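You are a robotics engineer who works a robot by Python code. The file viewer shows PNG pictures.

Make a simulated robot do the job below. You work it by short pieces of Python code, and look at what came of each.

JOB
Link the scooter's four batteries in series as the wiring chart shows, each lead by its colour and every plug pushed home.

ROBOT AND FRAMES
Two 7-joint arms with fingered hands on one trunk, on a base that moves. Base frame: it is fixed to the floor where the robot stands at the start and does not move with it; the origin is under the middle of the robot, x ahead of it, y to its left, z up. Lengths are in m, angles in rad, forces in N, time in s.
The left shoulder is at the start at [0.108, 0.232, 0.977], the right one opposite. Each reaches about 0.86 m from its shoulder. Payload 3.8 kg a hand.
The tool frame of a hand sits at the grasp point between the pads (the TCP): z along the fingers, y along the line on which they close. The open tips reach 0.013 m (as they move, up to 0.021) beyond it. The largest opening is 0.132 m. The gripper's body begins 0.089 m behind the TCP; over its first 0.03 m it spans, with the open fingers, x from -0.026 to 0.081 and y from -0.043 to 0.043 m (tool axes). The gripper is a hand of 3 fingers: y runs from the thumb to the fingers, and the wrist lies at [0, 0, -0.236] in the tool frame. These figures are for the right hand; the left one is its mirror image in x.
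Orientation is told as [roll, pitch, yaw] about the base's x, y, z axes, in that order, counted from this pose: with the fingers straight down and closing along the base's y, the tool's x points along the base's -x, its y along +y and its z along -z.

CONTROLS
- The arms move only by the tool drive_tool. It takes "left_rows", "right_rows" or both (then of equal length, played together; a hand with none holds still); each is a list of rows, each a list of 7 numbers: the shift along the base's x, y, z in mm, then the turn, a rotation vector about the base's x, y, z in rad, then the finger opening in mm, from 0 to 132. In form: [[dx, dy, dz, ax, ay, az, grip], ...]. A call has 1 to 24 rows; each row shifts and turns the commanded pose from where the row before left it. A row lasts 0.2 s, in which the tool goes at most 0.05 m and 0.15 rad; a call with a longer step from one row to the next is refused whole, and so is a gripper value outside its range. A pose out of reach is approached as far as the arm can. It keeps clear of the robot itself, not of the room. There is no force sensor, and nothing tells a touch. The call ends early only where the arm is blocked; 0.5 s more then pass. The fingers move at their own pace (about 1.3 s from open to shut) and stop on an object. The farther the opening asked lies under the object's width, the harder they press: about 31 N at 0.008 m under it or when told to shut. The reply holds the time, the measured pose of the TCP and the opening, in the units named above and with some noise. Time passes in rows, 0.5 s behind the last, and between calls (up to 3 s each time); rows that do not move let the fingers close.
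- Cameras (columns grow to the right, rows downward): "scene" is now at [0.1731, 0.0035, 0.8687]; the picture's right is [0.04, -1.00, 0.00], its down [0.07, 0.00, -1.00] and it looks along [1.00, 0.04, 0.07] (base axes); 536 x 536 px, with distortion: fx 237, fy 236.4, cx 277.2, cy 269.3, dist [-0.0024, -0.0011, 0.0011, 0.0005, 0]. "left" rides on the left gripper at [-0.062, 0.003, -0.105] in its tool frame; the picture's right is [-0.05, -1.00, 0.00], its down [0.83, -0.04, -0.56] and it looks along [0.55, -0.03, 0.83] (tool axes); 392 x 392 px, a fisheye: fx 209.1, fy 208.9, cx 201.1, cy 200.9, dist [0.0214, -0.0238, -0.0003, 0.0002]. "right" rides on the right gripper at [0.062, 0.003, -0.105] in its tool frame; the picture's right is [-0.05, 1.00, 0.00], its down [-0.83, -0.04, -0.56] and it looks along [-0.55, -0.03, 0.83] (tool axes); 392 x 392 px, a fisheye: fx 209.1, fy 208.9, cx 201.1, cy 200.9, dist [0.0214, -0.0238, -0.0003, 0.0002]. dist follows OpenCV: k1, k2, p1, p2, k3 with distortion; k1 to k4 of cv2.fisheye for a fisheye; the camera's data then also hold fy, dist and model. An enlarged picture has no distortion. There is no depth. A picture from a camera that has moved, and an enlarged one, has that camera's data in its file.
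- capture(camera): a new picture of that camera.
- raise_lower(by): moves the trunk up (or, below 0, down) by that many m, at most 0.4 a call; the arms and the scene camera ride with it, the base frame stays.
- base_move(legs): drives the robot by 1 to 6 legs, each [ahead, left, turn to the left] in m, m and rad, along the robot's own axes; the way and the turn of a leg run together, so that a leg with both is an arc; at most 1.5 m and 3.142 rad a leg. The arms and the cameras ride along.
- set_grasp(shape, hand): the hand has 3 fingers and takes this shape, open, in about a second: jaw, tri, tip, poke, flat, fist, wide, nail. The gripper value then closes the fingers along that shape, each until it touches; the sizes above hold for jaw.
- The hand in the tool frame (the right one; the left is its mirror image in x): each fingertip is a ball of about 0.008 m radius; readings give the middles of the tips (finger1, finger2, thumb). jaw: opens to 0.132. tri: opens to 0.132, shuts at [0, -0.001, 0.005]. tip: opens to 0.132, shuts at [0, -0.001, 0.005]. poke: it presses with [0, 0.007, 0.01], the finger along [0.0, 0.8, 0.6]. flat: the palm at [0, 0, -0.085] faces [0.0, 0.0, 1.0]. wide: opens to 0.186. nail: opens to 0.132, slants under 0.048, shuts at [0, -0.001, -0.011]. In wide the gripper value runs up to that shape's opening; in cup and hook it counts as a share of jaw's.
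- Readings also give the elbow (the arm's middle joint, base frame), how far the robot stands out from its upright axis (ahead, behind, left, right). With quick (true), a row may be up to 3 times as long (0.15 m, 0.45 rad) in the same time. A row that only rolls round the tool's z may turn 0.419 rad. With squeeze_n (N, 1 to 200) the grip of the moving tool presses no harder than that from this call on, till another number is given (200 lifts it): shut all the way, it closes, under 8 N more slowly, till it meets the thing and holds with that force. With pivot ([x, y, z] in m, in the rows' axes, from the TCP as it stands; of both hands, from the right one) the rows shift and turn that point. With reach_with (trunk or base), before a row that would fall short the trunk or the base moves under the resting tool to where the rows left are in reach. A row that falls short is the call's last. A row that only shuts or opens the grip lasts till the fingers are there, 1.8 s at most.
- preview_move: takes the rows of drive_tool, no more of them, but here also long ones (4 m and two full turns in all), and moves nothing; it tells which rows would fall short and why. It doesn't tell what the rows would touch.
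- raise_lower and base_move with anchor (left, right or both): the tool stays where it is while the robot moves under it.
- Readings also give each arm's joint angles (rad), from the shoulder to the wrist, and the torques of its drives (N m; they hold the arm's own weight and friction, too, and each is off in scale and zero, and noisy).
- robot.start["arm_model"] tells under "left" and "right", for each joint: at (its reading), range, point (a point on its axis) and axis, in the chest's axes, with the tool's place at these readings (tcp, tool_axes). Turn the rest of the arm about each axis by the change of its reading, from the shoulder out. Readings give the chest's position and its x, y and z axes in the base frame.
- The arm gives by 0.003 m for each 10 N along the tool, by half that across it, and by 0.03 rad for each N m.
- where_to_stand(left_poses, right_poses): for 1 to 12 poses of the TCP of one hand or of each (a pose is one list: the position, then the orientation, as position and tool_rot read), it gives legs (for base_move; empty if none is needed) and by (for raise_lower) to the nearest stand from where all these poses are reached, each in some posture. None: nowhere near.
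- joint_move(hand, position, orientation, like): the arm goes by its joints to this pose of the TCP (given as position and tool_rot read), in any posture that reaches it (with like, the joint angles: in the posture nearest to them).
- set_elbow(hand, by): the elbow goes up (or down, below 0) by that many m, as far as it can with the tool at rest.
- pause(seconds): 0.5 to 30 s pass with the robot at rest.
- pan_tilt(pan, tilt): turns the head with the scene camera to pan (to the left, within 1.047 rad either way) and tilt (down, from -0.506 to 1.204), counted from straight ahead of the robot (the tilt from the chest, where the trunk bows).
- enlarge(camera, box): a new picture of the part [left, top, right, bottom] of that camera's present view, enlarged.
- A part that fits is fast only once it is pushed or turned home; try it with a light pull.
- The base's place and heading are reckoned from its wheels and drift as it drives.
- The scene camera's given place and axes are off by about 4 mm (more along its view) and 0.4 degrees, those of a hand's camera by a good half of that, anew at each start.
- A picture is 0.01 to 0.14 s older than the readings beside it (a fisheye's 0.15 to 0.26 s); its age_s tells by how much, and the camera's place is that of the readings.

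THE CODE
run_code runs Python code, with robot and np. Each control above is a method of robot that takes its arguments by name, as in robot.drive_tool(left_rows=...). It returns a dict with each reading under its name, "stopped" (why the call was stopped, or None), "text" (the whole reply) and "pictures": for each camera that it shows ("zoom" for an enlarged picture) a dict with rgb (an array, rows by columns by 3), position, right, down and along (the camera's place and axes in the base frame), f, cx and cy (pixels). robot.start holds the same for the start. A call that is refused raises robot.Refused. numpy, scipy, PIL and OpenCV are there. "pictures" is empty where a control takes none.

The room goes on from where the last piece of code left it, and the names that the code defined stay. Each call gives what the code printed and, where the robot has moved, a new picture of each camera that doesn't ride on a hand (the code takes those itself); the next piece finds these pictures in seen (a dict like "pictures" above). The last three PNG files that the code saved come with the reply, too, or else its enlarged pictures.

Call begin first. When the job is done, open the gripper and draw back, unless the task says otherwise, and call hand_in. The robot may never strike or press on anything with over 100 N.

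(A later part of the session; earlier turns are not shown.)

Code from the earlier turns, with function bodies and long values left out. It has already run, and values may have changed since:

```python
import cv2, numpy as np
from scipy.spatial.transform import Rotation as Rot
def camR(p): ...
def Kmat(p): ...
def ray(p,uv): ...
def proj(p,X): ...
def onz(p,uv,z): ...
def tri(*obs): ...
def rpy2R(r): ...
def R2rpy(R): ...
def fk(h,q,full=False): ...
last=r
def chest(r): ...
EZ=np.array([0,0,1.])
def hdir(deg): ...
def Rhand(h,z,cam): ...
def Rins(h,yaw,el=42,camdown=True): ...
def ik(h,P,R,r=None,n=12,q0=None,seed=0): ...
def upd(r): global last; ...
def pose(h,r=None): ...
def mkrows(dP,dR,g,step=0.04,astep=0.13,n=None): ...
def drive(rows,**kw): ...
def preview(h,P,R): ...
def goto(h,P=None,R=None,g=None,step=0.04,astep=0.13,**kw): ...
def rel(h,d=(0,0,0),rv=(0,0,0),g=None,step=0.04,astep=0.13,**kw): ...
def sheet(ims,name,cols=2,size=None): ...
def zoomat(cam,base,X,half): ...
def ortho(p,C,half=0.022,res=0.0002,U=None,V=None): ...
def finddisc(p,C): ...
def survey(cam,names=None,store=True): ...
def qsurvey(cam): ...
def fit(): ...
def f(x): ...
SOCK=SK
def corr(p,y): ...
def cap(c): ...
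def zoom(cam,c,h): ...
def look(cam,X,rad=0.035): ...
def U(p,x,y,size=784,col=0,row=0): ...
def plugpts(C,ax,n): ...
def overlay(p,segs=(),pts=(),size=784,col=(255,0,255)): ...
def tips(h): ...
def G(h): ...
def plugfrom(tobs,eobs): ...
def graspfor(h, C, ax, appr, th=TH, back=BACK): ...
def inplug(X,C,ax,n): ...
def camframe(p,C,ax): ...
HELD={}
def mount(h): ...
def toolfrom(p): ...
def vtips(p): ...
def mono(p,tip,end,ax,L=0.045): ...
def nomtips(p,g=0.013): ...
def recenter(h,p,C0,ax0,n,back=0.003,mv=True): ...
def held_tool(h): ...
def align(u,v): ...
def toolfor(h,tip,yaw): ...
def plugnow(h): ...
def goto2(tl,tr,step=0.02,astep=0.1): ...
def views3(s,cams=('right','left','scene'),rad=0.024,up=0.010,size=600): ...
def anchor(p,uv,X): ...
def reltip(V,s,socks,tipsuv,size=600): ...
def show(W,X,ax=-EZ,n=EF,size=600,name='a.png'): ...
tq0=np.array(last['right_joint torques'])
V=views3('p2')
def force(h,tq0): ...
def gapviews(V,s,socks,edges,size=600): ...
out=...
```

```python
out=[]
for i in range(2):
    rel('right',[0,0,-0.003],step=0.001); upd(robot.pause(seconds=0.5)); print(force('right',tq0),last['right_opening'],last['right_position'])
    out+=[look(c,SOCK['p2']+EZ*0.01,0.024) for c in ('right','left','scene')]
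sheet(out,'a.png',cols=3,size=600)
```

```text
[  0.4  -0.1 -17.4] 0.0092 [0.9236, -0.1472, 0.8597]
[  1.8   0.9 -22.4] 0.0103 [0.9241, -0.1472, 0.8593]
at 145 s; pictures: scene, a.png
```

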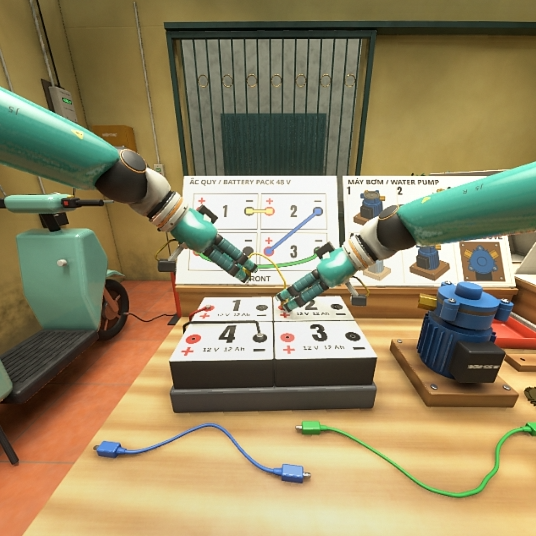

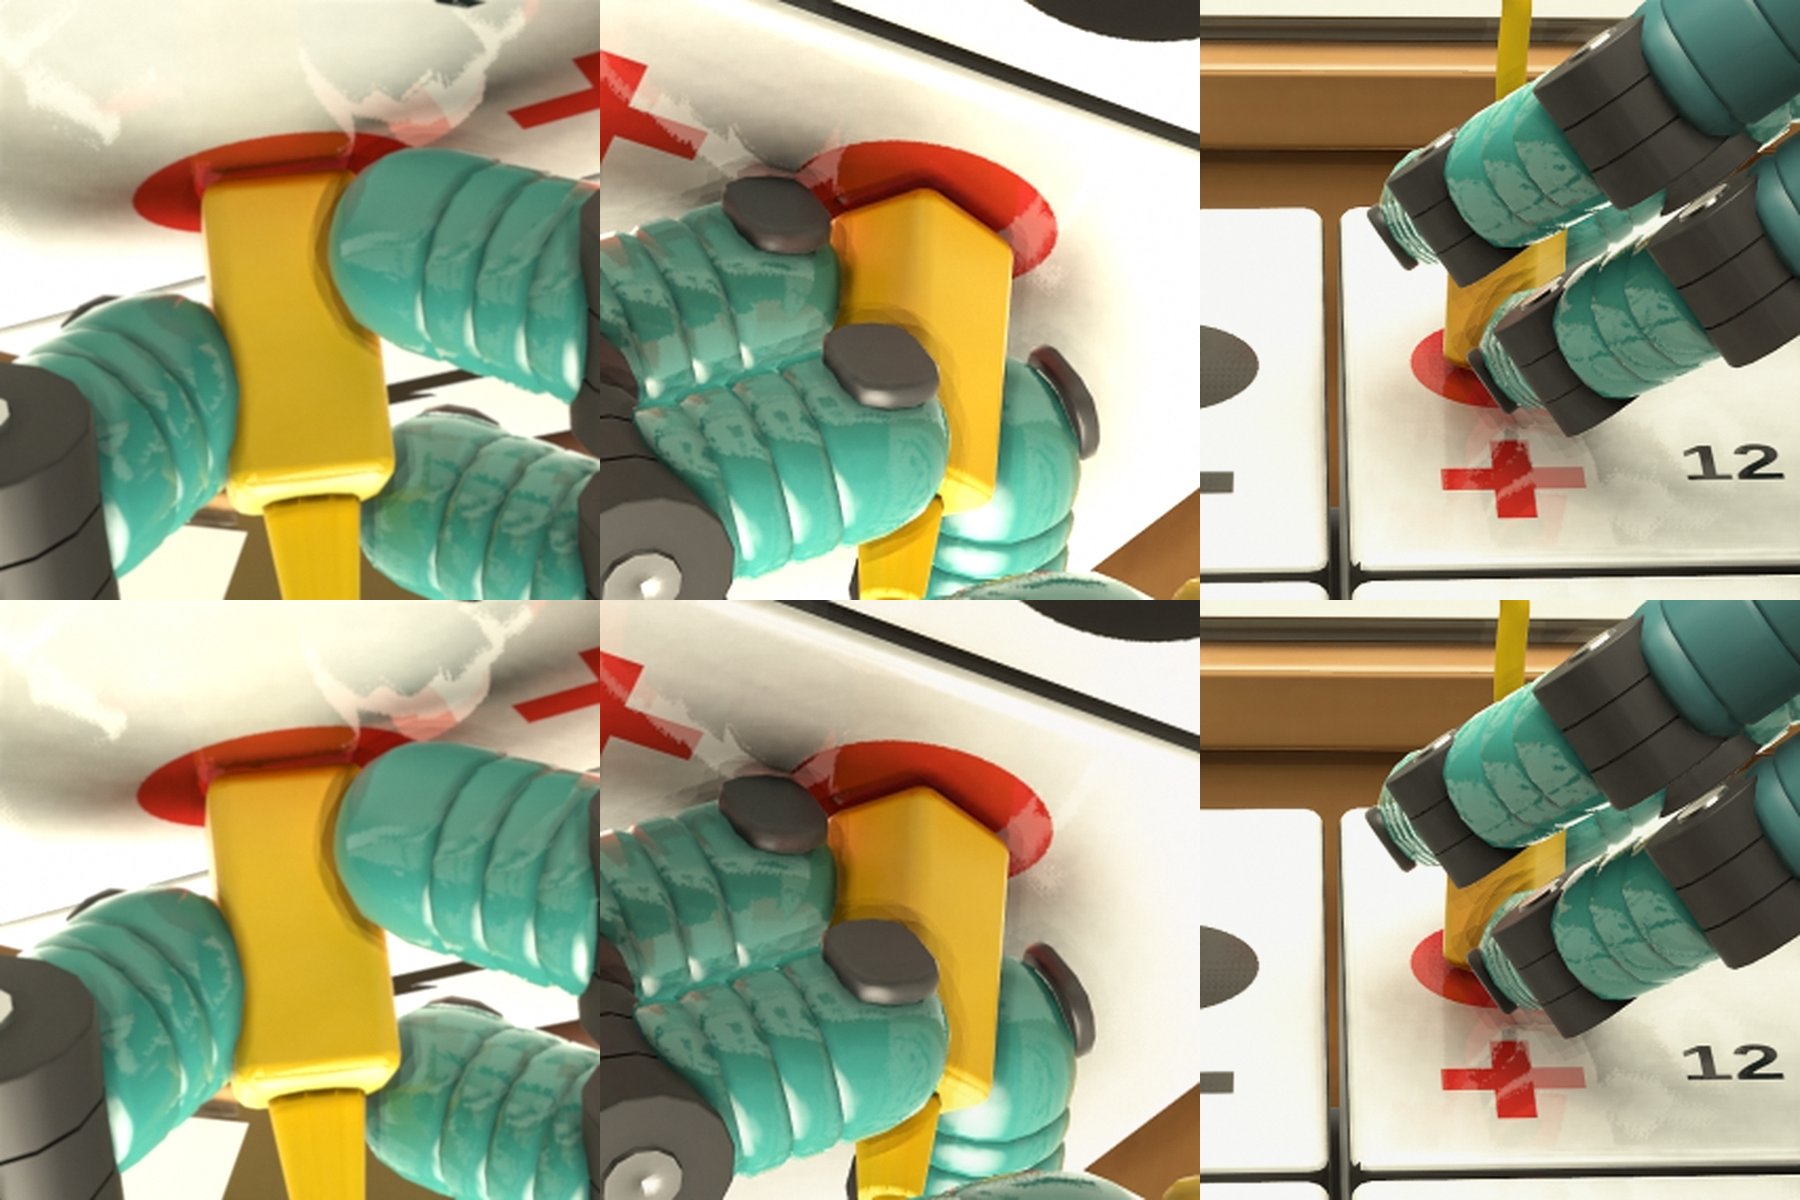

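```python
rel('right',[0,0,0.010],step=0.002); upd(robot.pause(seconds=0.5)); print(force('right',tq0),last['right_position'])
out=[look(c,SOCK['p2']+EZ*0.01,0.024) for c in ('right','left','scene')]
rel('right',[0,0,0.003],step=0.001); upd(robot.pause(seconds=0.5)); print(force('right',tq0),last['right_position'])
out+=[look(c,SOCK['p2']+EZ*0.01,0.024) for c in ('right','left','scene')]
sheet(out,'a.png',cols=3,size=600)
```

```text
[ 0.   1.2 -4.2] [0.9237, -0.1474, 0.8598]
[ 1.5  2.2 -1.9] [0.9234, -0.1474, 0.86]
at 149 s; pictures: scene, a.png
```

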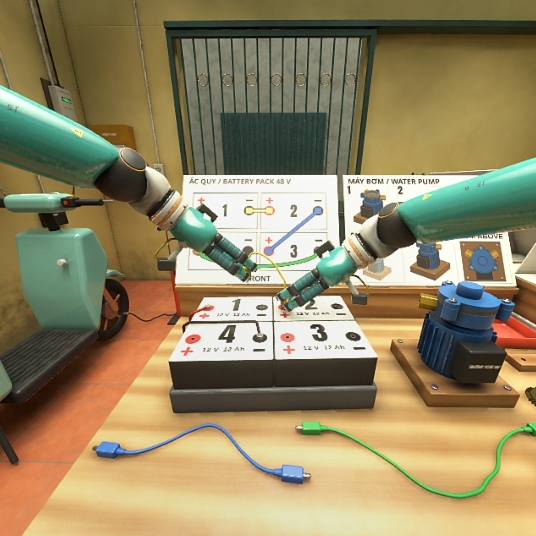

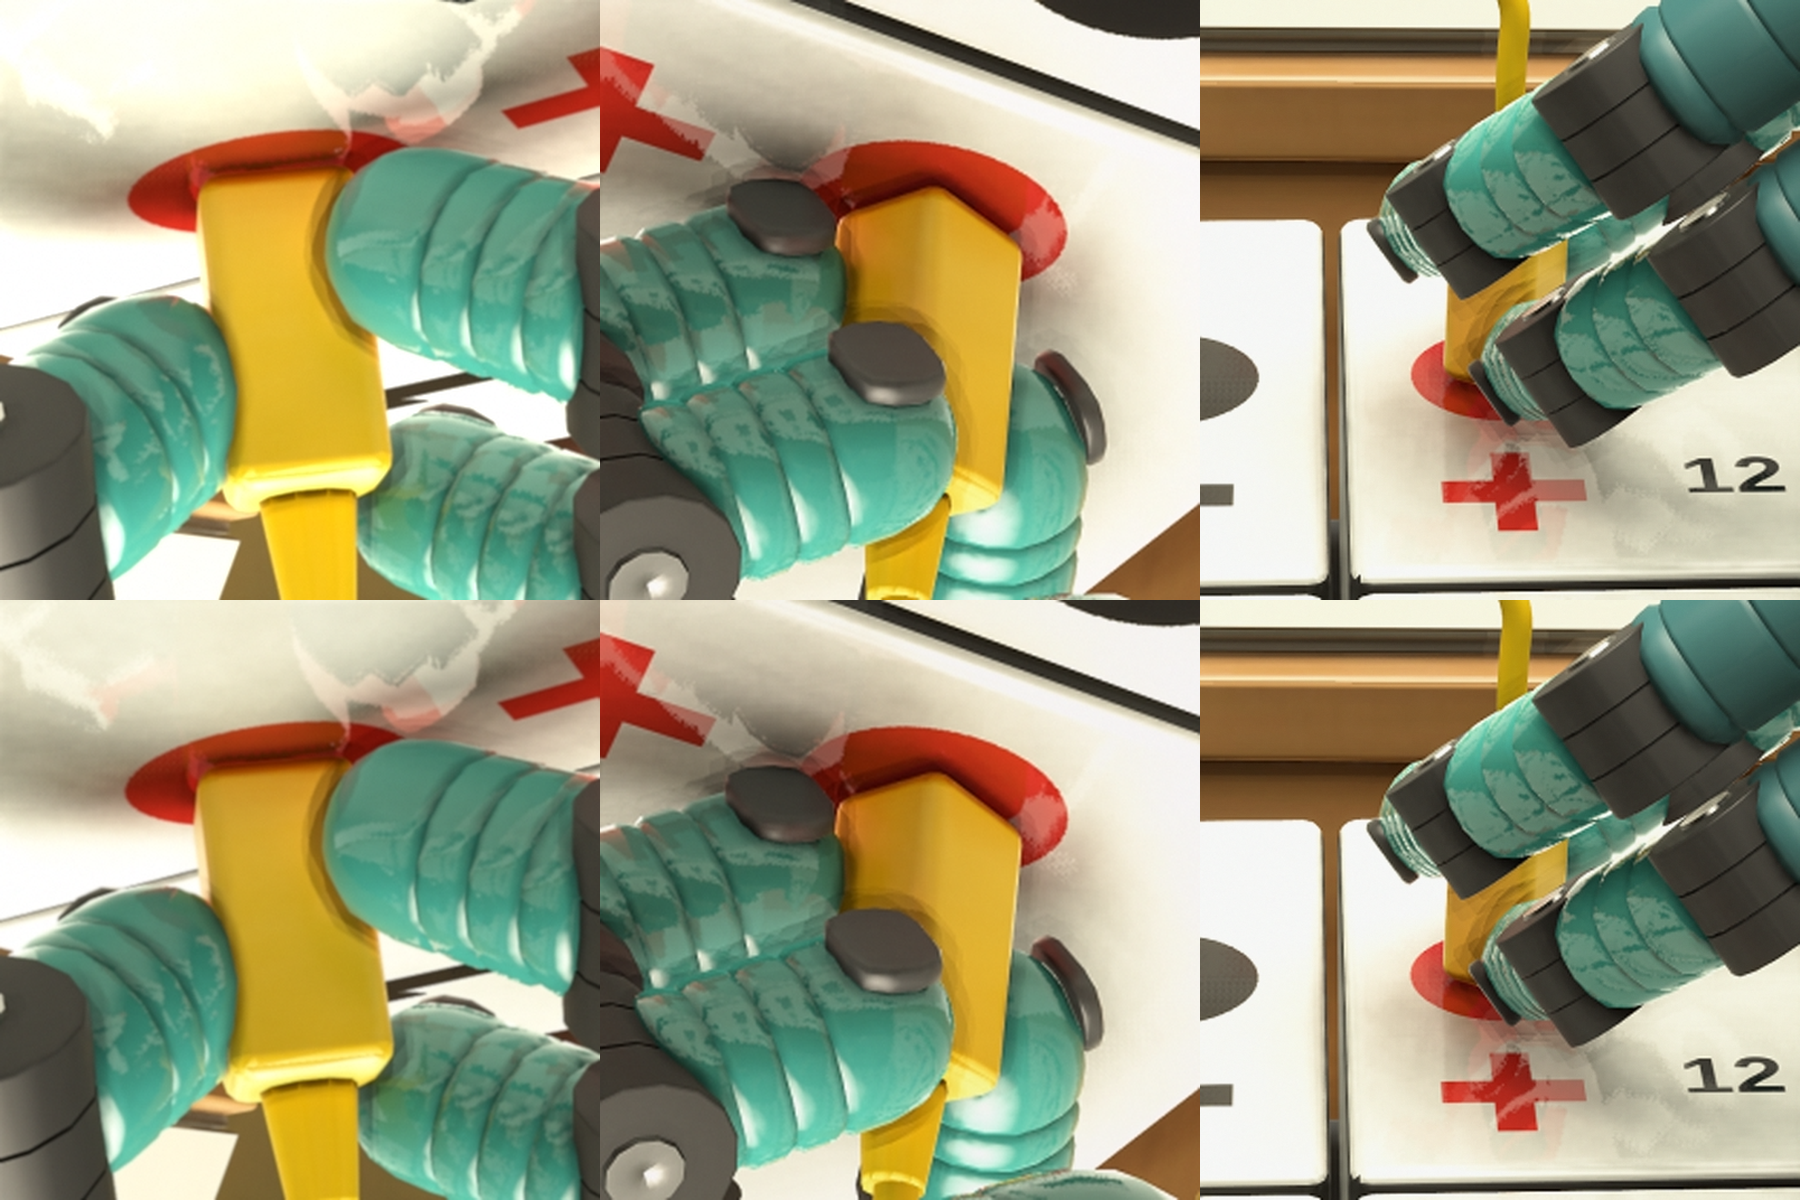

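```python
rel('right',[0,0,0.003],step=0.001); upd(robot.pause(seconds=0.5)); print(force('right',tq0),last['right_position'])
out=[look(c,SOCK['p2']+EZ*0.01,0.024) for c in ('right','left','scene')]
rel('right',[0,0,-0.002],step=0.001)
rel('right',g=28); P,T=pose('right'); rel('right',-0.03*T[:,2],step=0.01); upd(robot.pause(seconds=0.5))
out+=[look(c,SOCK['p2']+EZ*0.01,0.024) for c in ('right','left','scene')]
sheet(out,'a.png',cols=3,size=600)
```

```text
[3.  3.3 7.3] [0.9238, -0.1455, 0.8595]
at 154 s; pictures: scene, a.png
```

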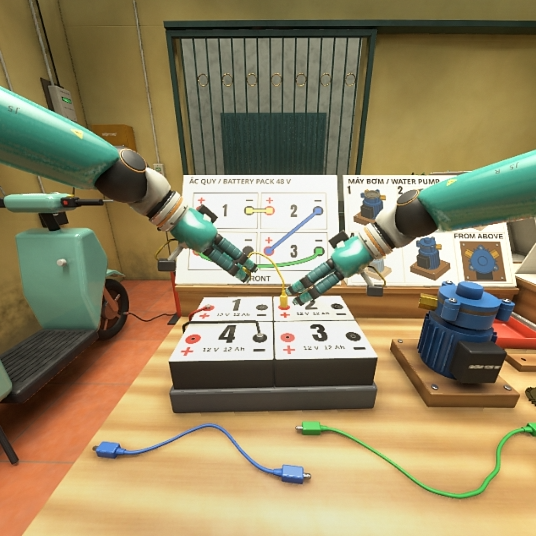

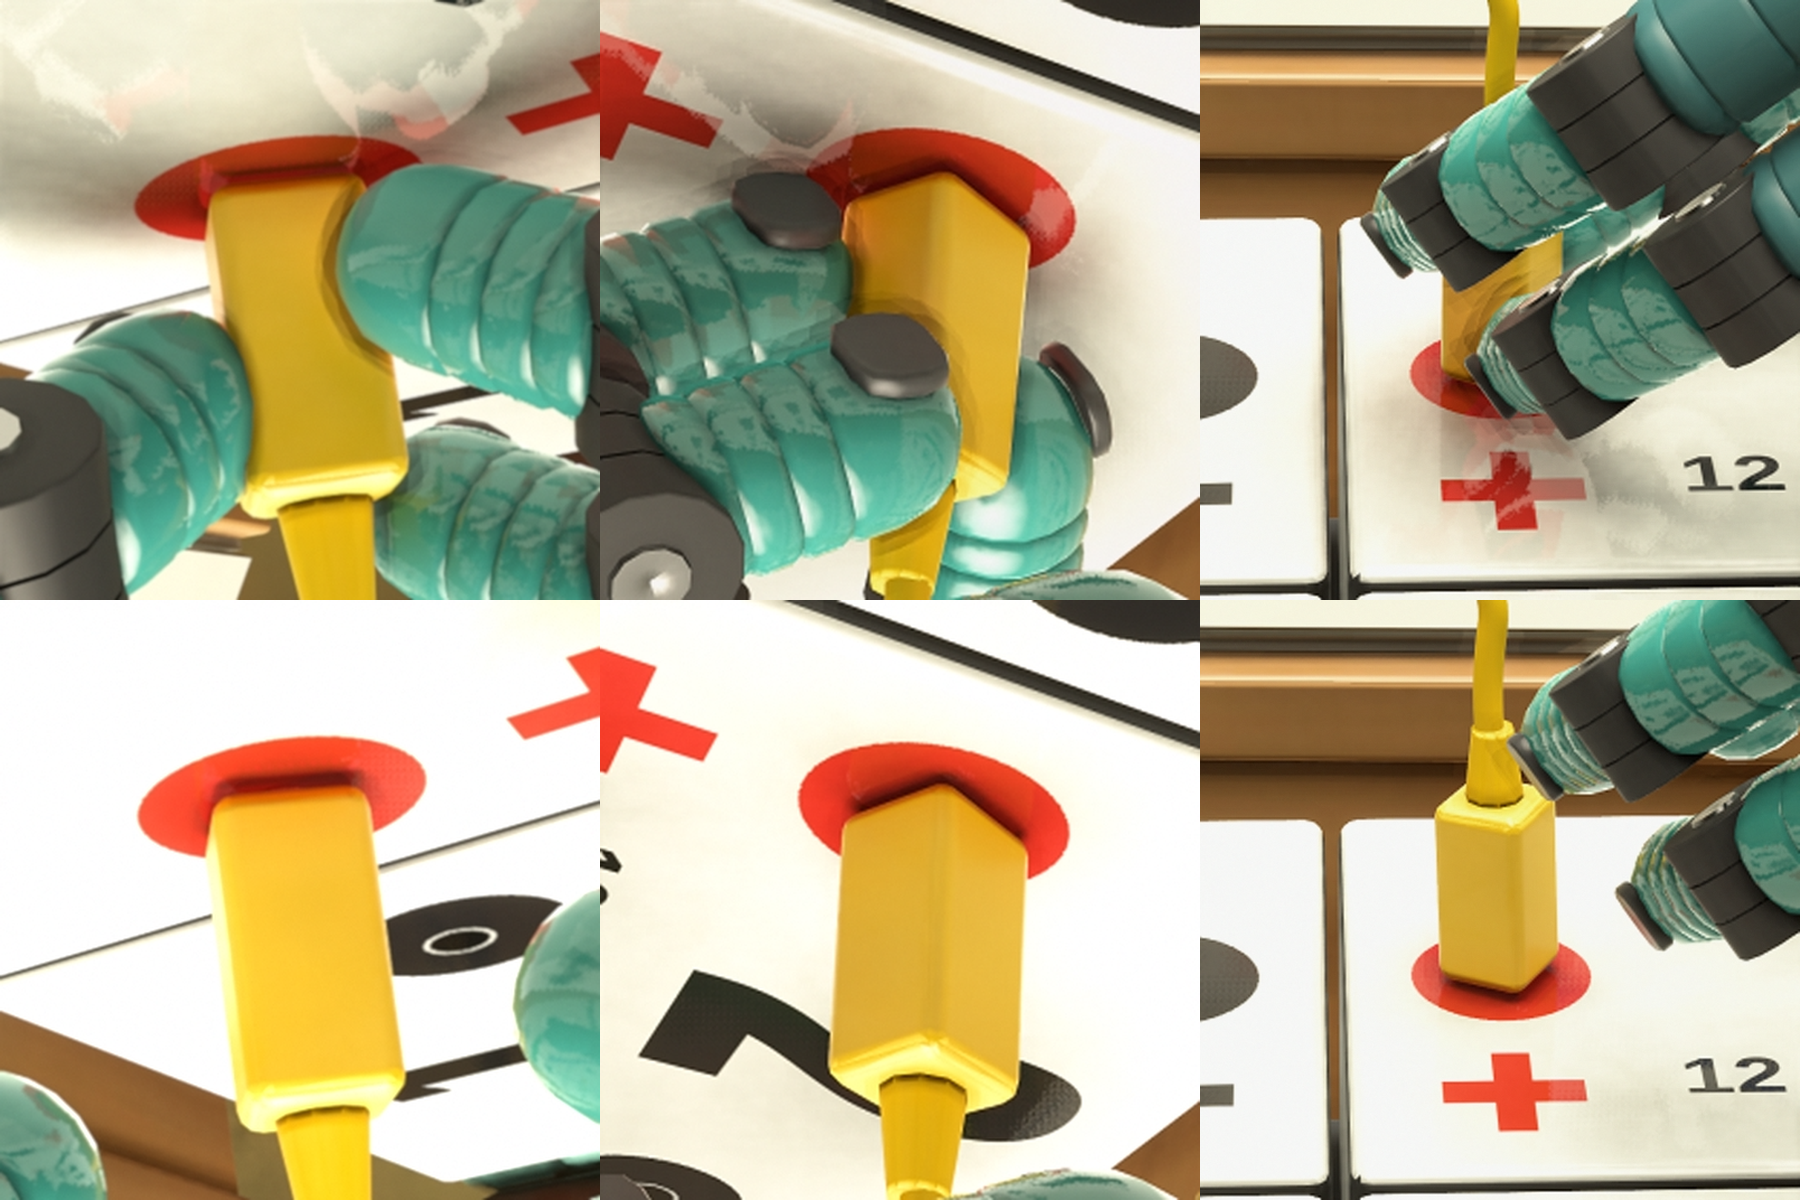

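```python
goto('right',SOCK['m1']-0.11*hdir(55)+EZ*0.075,Rins('right',55,45),g=60,step=0.02)
goto('left',*toolfor('left',SOCK['m1']+EZ*0.03,-62),step=0.01)
goto('left',*toolfor('left',SOCK['m1']+EZ*0.006,-62),step=0.01)
upd(robot.pause(seconds=0.5))
V=views3('m1',('left','right','scene'),rad=0.032,up=0.022)
```

```text
right at [ 0.8582 -0.1795  0.9153] err mm [ 0.9  1.  -0. ] deg [ 0.1 -0.1  0.3] q [ 1.88  0.87 -2.15  1.66 -0.8   0.04  1.11] open 0.0596
left at [ 0.9281 -0.0925  0.8983] err mm [ 1.2  0.8 -1.1] deg [-0.1  0.1 -0.2] q [ 1.56  0.76 -1.71  1.23 -0.76  0.44  0.76] open 0.0094
left at [ 0.926  -0.0938  0.8752] err mm [-0.9 -0.5 -0.2] deg [-0.1  0.1 -0.2] q [ 1.52  0.73 -1.7   1.19 -0.77  0.42  0.73] open 0.0095
at 158 s; pictures: scene, a.png
```

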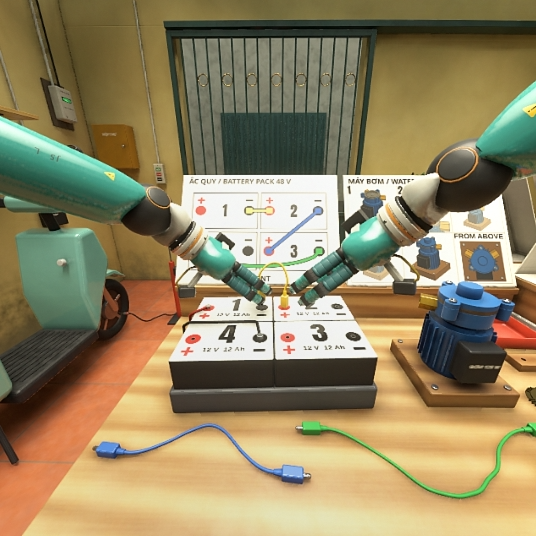

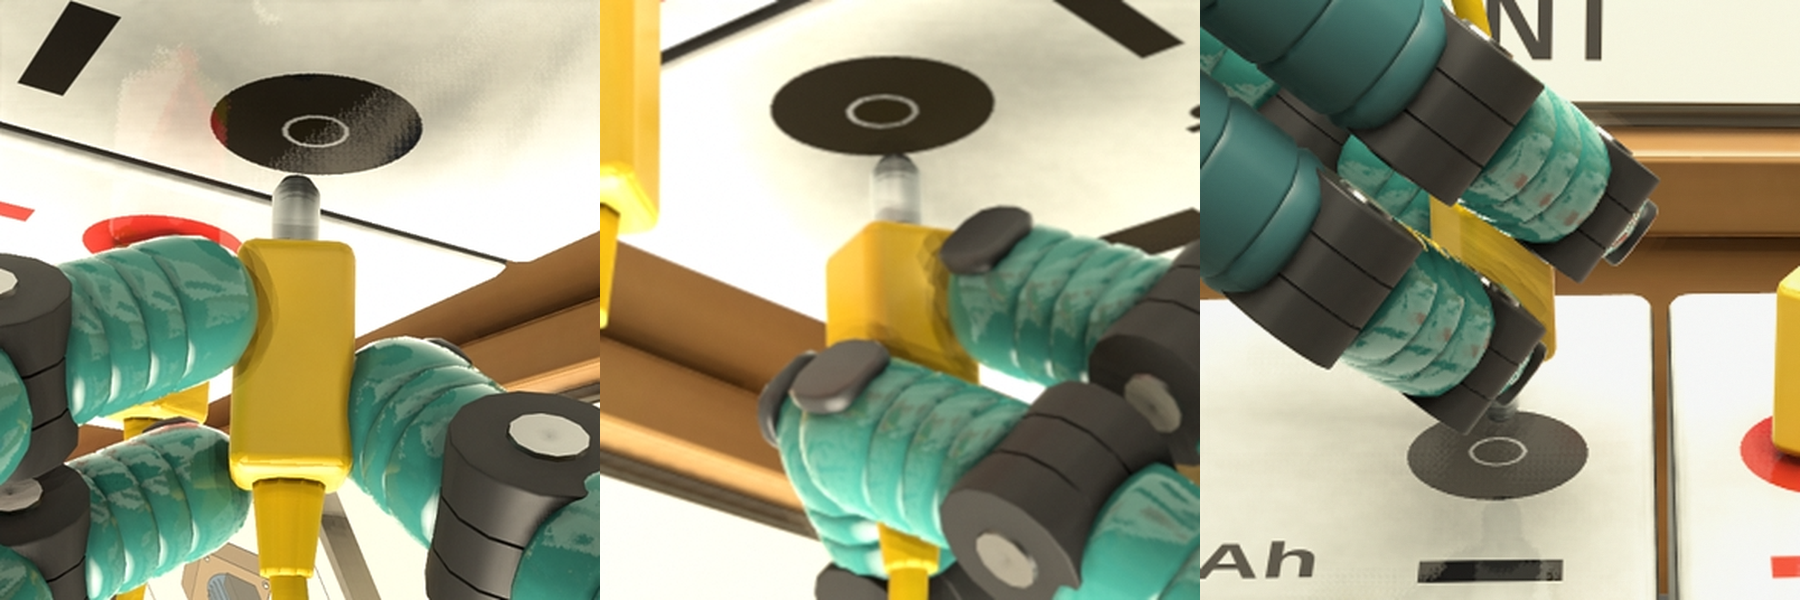

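```python
W,X=reltip(V,'m1',[(315,131),(882,111),(1498,451)],[(296,181),(893,158),(1502,419)])
def tilt(W,X,ends,size=600):
    E,e=tri(*[(p,U(p,*uv,size,col=i)) for i,(p,uv) in enumerate(zip(W,ends)) if uv is not None]); a_=X-E; L=np.linalg.norm(a_); print('len',L,'ax',a_/L,e); return a_/L
axn=tilt(W,X,[(288,570),(909,563),None]); show(W,X,axn,hdir(28))
```

```text
tip rel socket mm [-1.88 -0.61  6.2 ] res [0.21 0.07 0.28]
len 0.04485492155886765 ax [-0.0224 -0.0249 -0.9994] [0.0003 0.0003]
at 158 s; pictures: a.png
```

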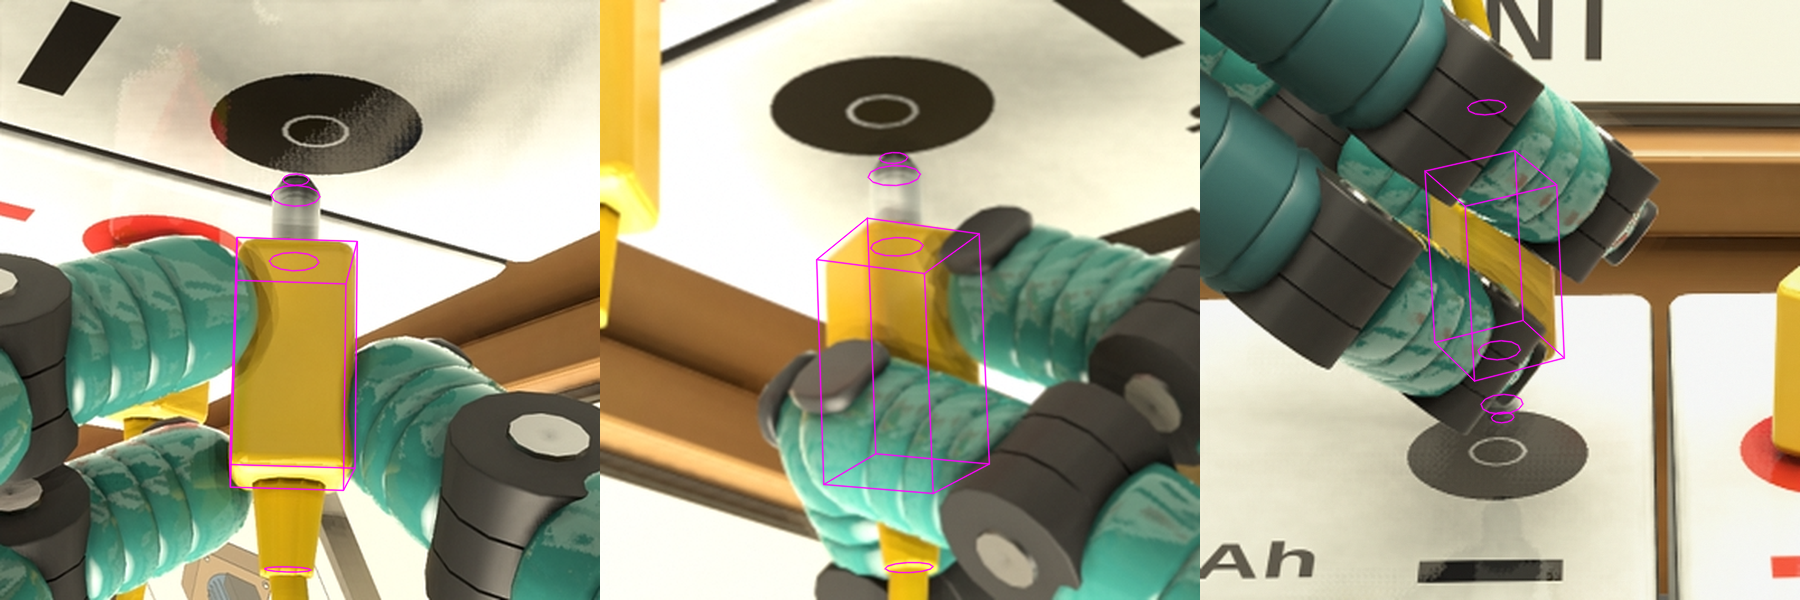

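```python
def fixtip(h,W,X,s,axn=None,above=0.0015):
    P,T=toolfrom(W[0]); dR=np.eye(3) if axn is None else align(axn,-EZ)
    Pn=SOCK[s]+EZ*above-dR@(X-P); rel(h,Pn-P,dR,step=0.003); upd(robot.pause(seconds=0.5))
fixtip('left',W,X,'m1',axn); V=views3('m1',('left','right','scene'))
```

```text
at 160 s; pictures: scene, a.png
```

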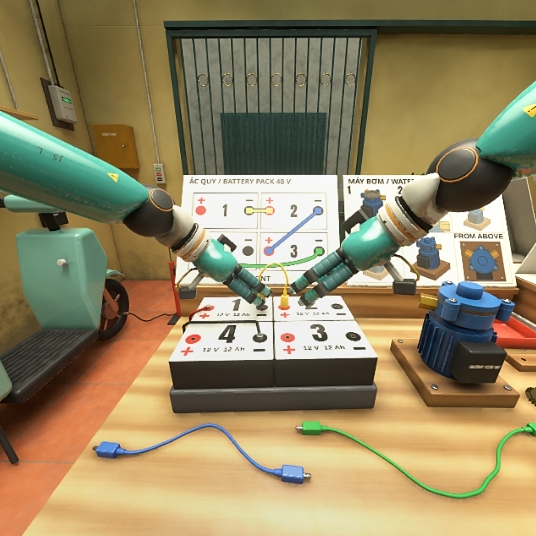

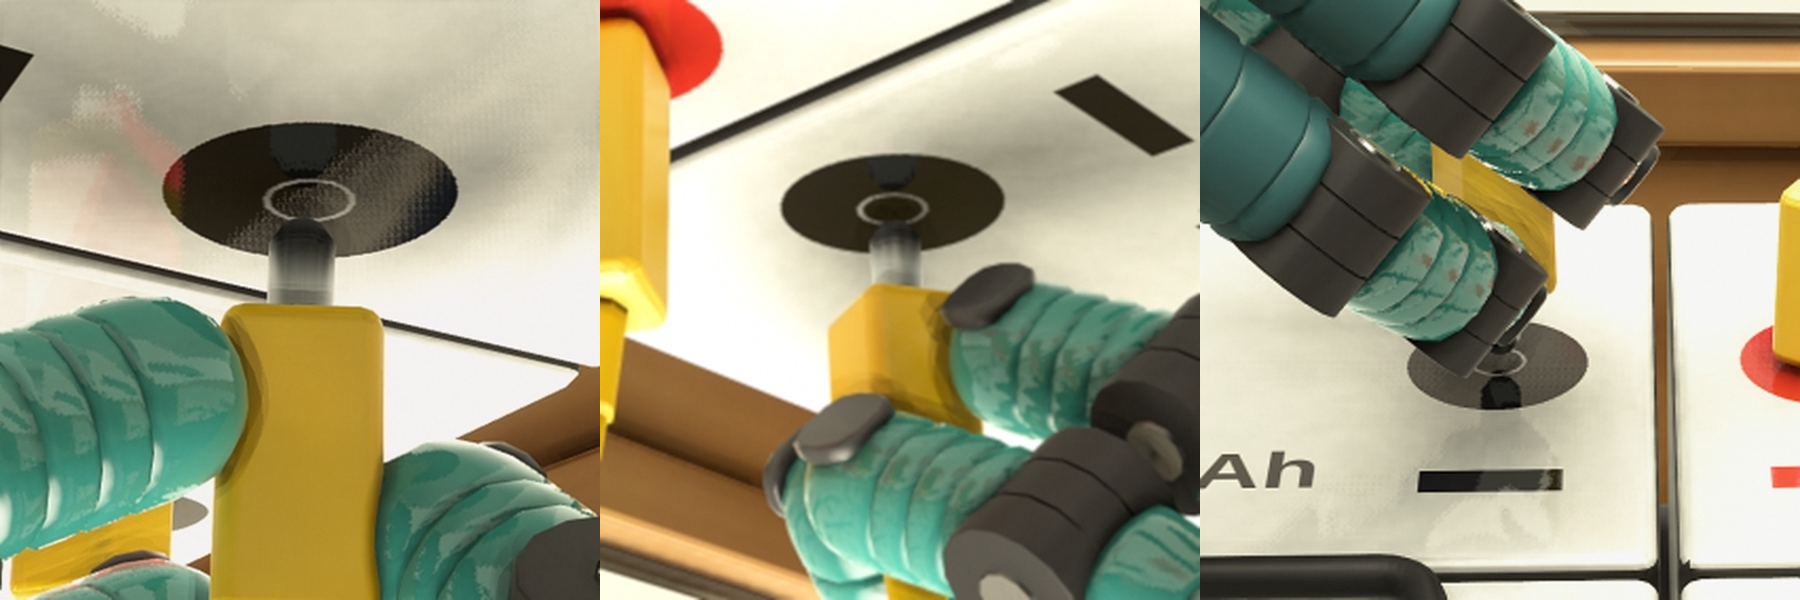

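```python
W,X=reltip(V,'m1',[(309,200),(892,209),(1498,361)],[(301,224),(895,226),None])
def pushin(h,s,X,cams,total=0.019,fmax=20):
    global tq0,PUSHED
    d=SOCK[s]-X; rel(h,[d[0],d[1],d[2]+0.0012],step=0.002); upd(robot.pause(seconds=0.5)); tq0=np.array(last[h+'_joint torques']); out=[]
    rel(h,[0,0,-0.007],step=0.0015); PUSHED=0.007; print(PUSHED,force(h,tq0),last[h+'_position'])
    out+=[look(c,SOCK[s]+EZ*0.01,0.024) for c in cams]
    rel(h,g=0,squeeze_n=26)
    while PUSHED<total-1e-6:
        rel(h,[0,0,-0.003],step=0.001); PUSHED+=0.003; F=force(h,tq0); print(round(PUSHED,4),F,last[h+'_position'],last[h+'_opening'])
        if -F[2]>fmax: break
    out+=[look(c,SOCK[s]+EZ*0.01,0.024) for c in cams]
    sheet(out,'a.png',cols=len(cams),size=600)
pushin('left','m1',X,('left','right','scene'),0.022)
```

```text
tip rel socket mm [-0.57 -0.22  2.2 ] res [0.05 0.05]
0.007 [ 0.1  0.1 -4.4] [0.9275, -0.0941, 0.8655]
0.01 [ 1.4 -2.9 -5.8] [0.9276, -0.0925, 0.8647] 0.0092
0.013 [  4.1  -4.6 -11.3] [0.9286, -0.0924, 0.8629] 0.0099
0.016 [  3.3  -4.7 -14.4] [0.9284, -0.0923, 0.8636] 0.0102
0.019 [  2.9  -3.5 -16.7] [0.9296, -0.0928, 0.8622] 0.0105
0.022 [  4.6  -4.8 -20.7] [0.9277, -0.0924, 0.8605] 0.0103
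at 167 s; pictures: scene, a.png
```

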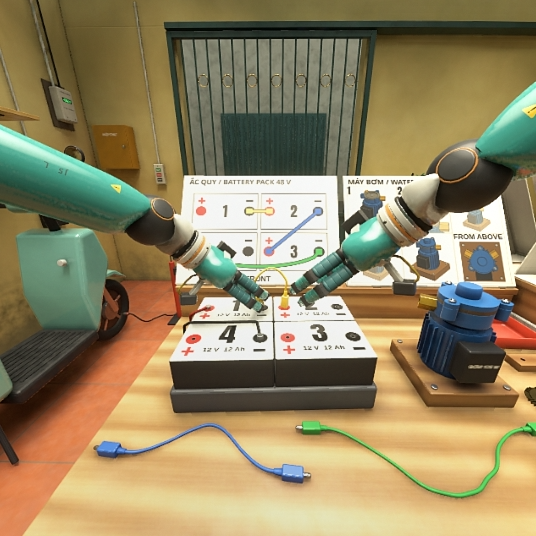

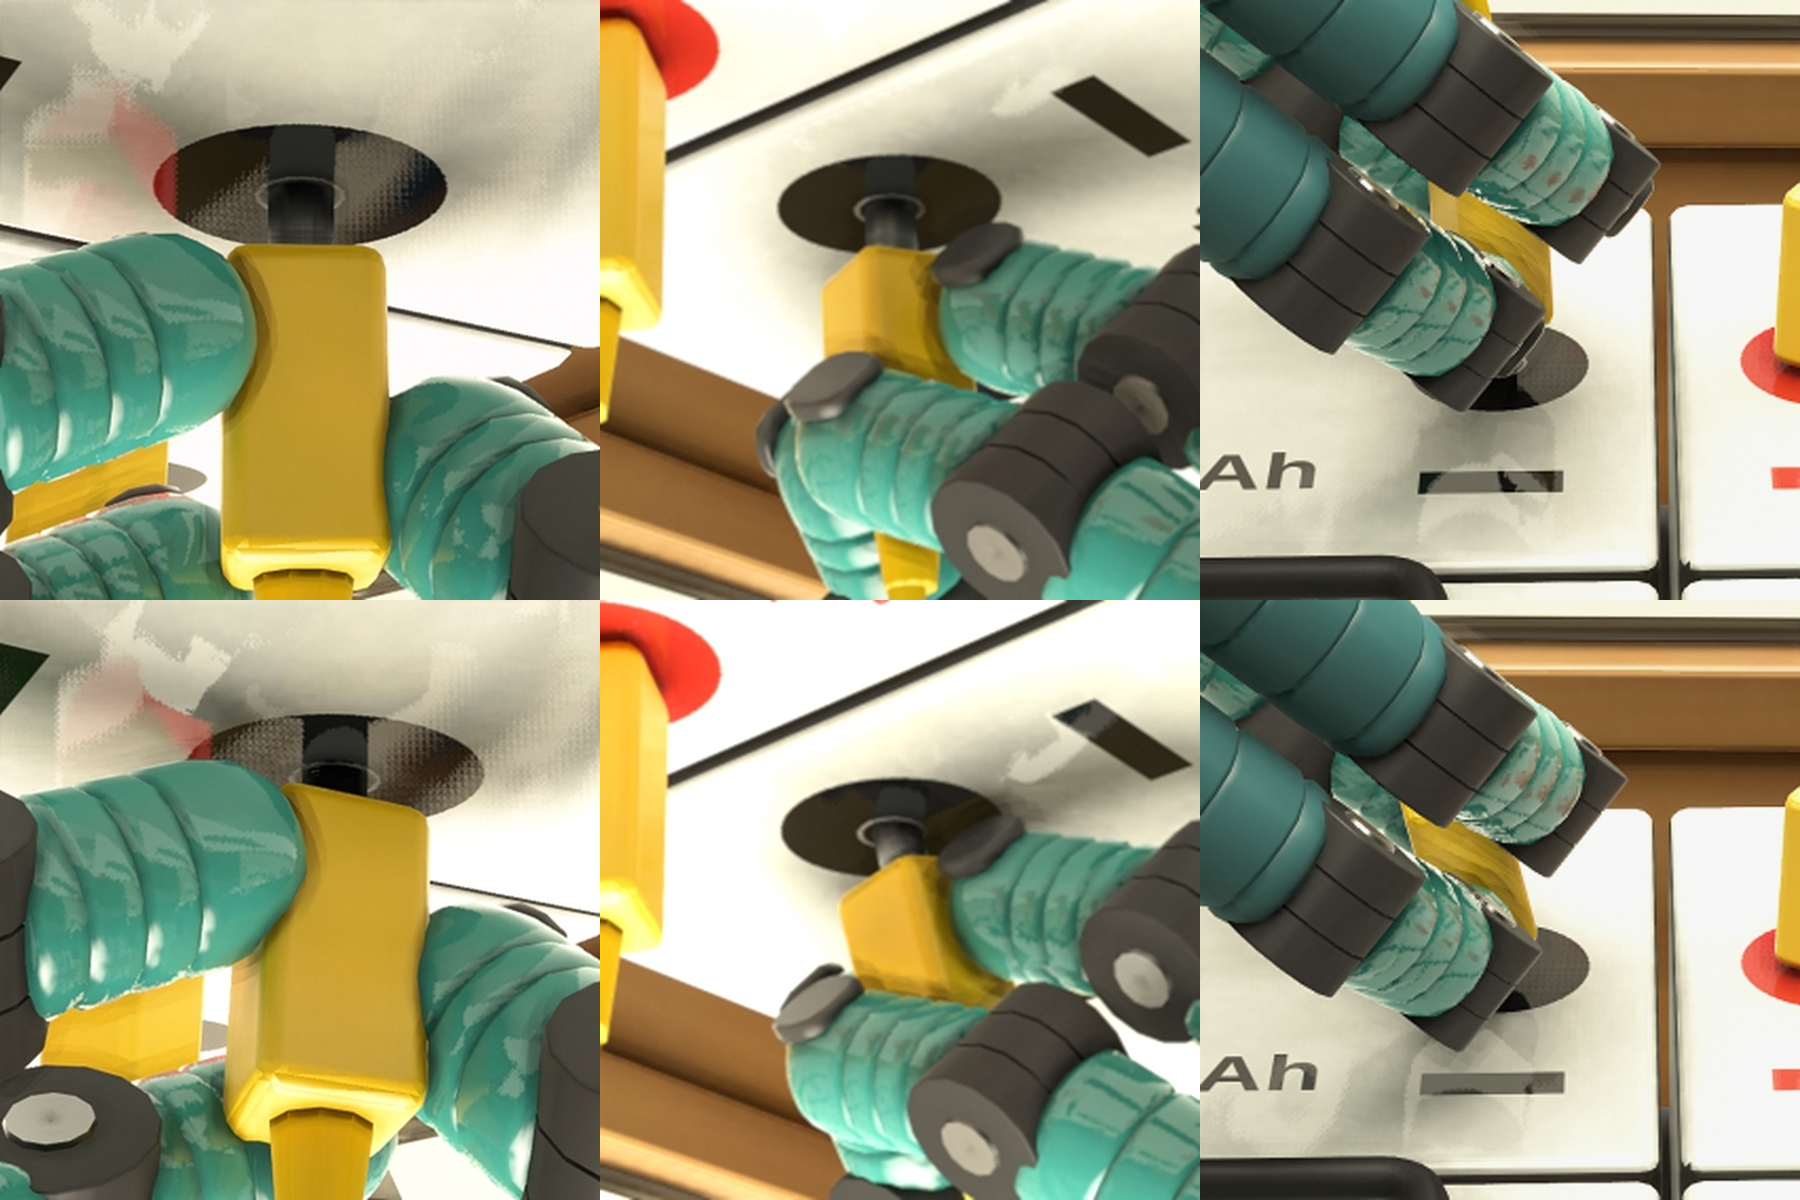

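```python
rel('left',[0,0,0.014],step=0.002); print(force('left',tq0),last['left_position'])
out=[look(c,SOCK['m1']+EZ*0.02,0.032) for c in ('left','right','scene')]
rel('left',[0,0,0.010],step=0.002); upd(robot.pause(seconds=0.5)); print(force('left',tq0),last['left_position'],last['left_fingertips'])
V=[look(c,SOCK['m1']+EZ*0.02,0.032) for c in ('left','right','scene')]
sheet(V+out,'a.png',cols=3,size=600)
```

```text
[ 0.1 -3.   2. ] [0.9278, -0.0931, 0.863]
[ 0.8 -0.9 -1.2] [0.9279, -0.0928, 0.8735] [[-0.0122, 0.01, 0.0048], [0.0123, 0.0005, 0.0013], [-0.0002, -0.0041, 0.001]]
at 171 s; pictures: scene, a.png
```

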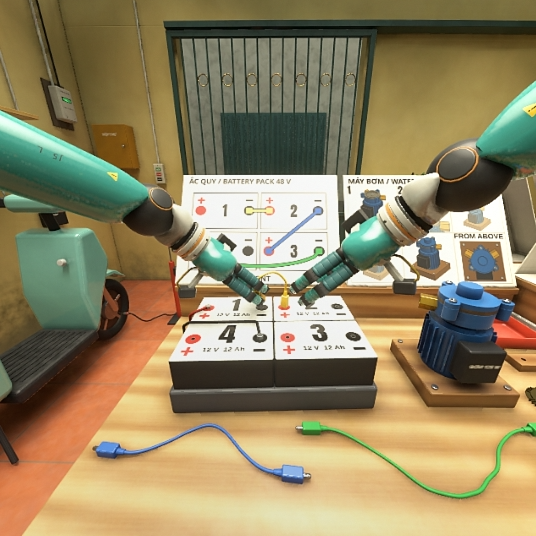

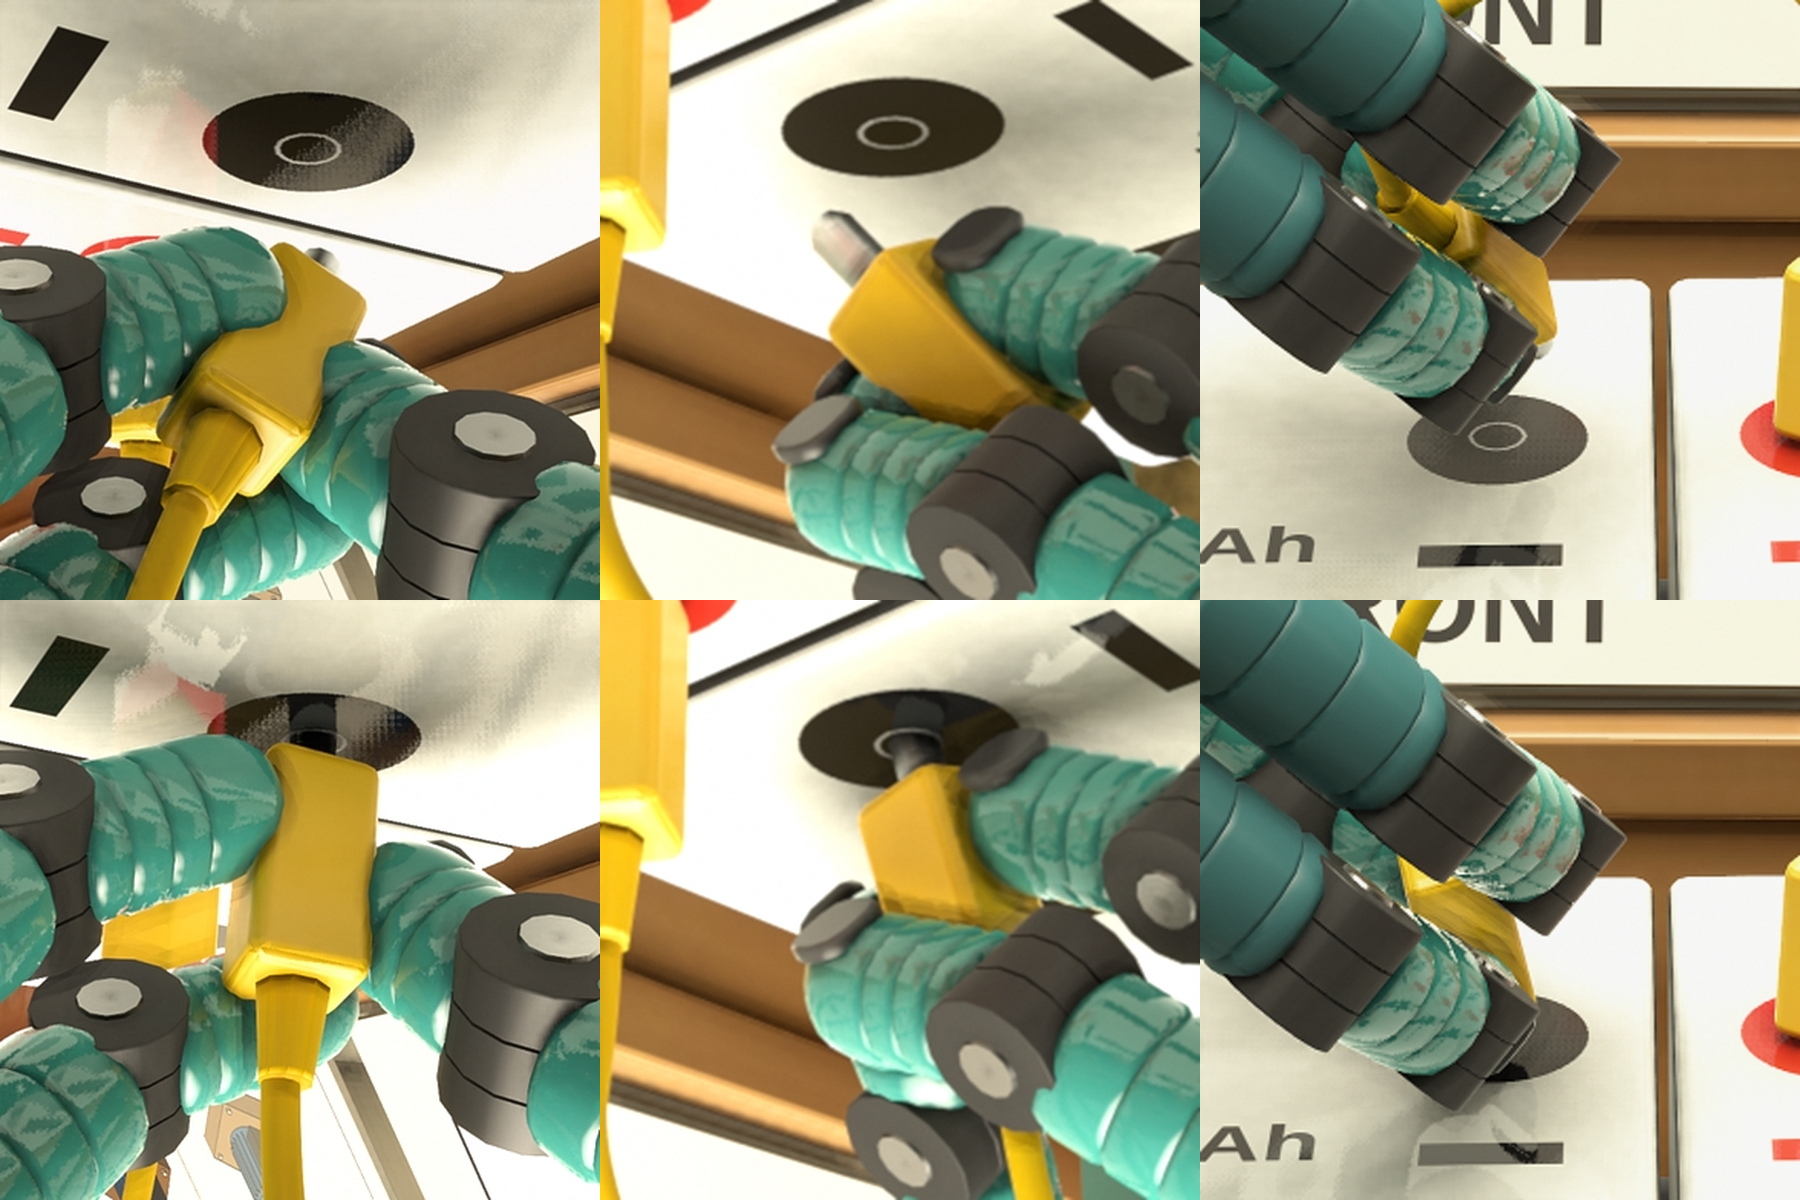

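```python
rel('left',g=0,squeeze_n=12); rel('left',[0,0,0.012],step=0.004); upd(robot.pause(seconds=1)); print(last['left_fingertips'],last['left_opening'])
V=[look(c,G('left'),0.04) for c in ('left','right','scene')]
sheet(V,'a.png',cols=3,size=600)
```

```text
[[-0.0122, 0.01, 0.0048], [0.0121, 0.0007, 0.0022], [-0.0005, -0.0052, 0.0025]] 0.0009
at 174 s; pictures: scene, a.png
```

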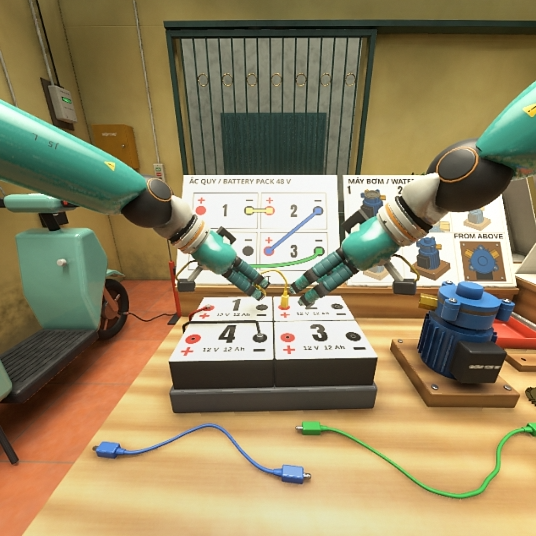

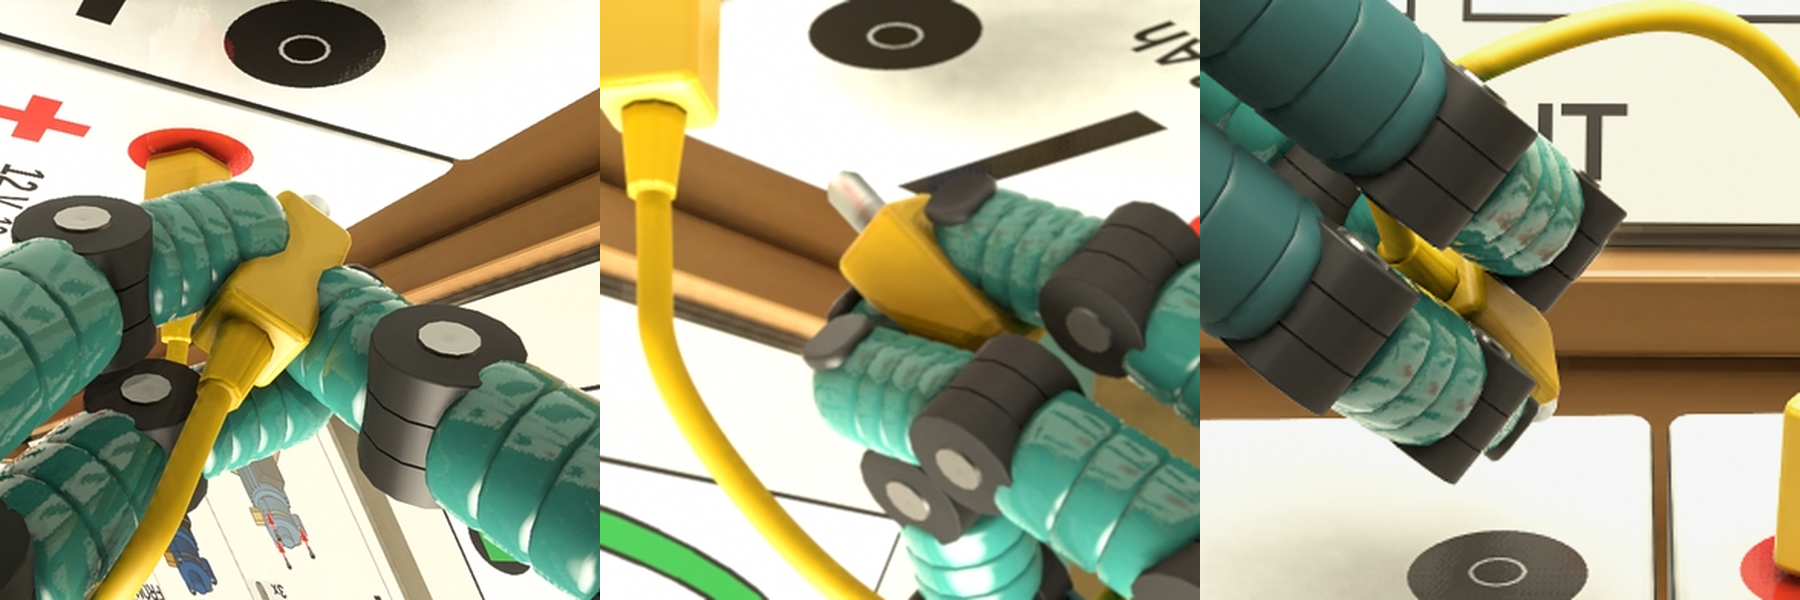

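```python
W,X=reltip(V,'m1',[(305,49),(895,35),(1497,571)],[(316,207),(839,180),(1545,413)])
axn=tilt(W,X,[(221,386),None,(1396,248)]); show(W,X,axn,hdir(28))
HELD['left']=camframe(W[0],X-0.0225*axn,axn); print(held_tool('left'))
P,T=pose('left'); dR=align(axn,-EZ); print(np.degrees(Rot.from_matrix(dR).as_rotvec()), dR@T)
for y in [-62,-40,-80]:
    Pn,Rn=toolfor('left',SOCK['m1']+EZ*0.01,y); print(Pn,Rn[:,2],preview('left',Pn,Rn)['text'])
```

```text
tip rel socket mm [ 5.25 -6.87 21.45] res [0.53 0.24 0.61]
len 0.04398091520293839 ax [ 0.4783 -0.4306 -0.7654] [0.0002 0.0002]
(array([-0.0044,  0.0031,  0.0028]), array([-0.1311, -0.2653,  0.9552]))
[26.8016 29.7688  0.    ] [[ 0.4882 -0.8553 -0.1739]
 [-0.863  -0.4433 -0.2423]
 [ 0.1302  0.2683 -0.9545]]
[ 0.9341 -0.0985  0.8753] [-0.1665 -0.2446 -0.9552] left hand would fall short: row 5, 6 (row 5: the arm is stretched; short by 0.002 m and 0.07 rad; the last pose is in reach with the trunk moved by -0.05 m; with reach_with the robot looks for a place from which the rows are in reach)
left fingertips at the last pose, as now bent (base frame): [[0.919, -0.094, 0.873], [0.939, -0.109, 0.877], [0.938, -0.096, 0.873]]
[ 0.9344 -0.0964  0.8753] [-0.0628 -0.2892 -0.9552] left hand would fall short: row 7 (row 7: the arm is stretched; short by 0.001 m and 0.087 rad; the last pose is in reach with the trunk moved by -0.1 m; with reach_with the robot looks for a place from which the rows are in reach)
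left fingertips at the last pose, as now bent (base frame): [[0.919, -0.098, 0.872], [0.943, -0.105, 0.876], [0.938, -0.093, 0.873]]
[ 0.9334 -0.1001  0.8753] [-0.2339 -0.1812 -0.9552] left hand would fall short: row 5, 6 (row 5: the arm is stretched; short by 0.003 m and 0.122 rad; the last pose is in reach with the trunk moved by -0.1 m; with reach_with the robot looks for a place from which the rows are in reach)
left fingertips at the last pose, as now bent (base frame): [[0.92, -0.091, 0.873], [0.935, -0.112, 0.877], [0.938, -0.099, 0.873]]
at 174 s; pictures: scene, a.png
```

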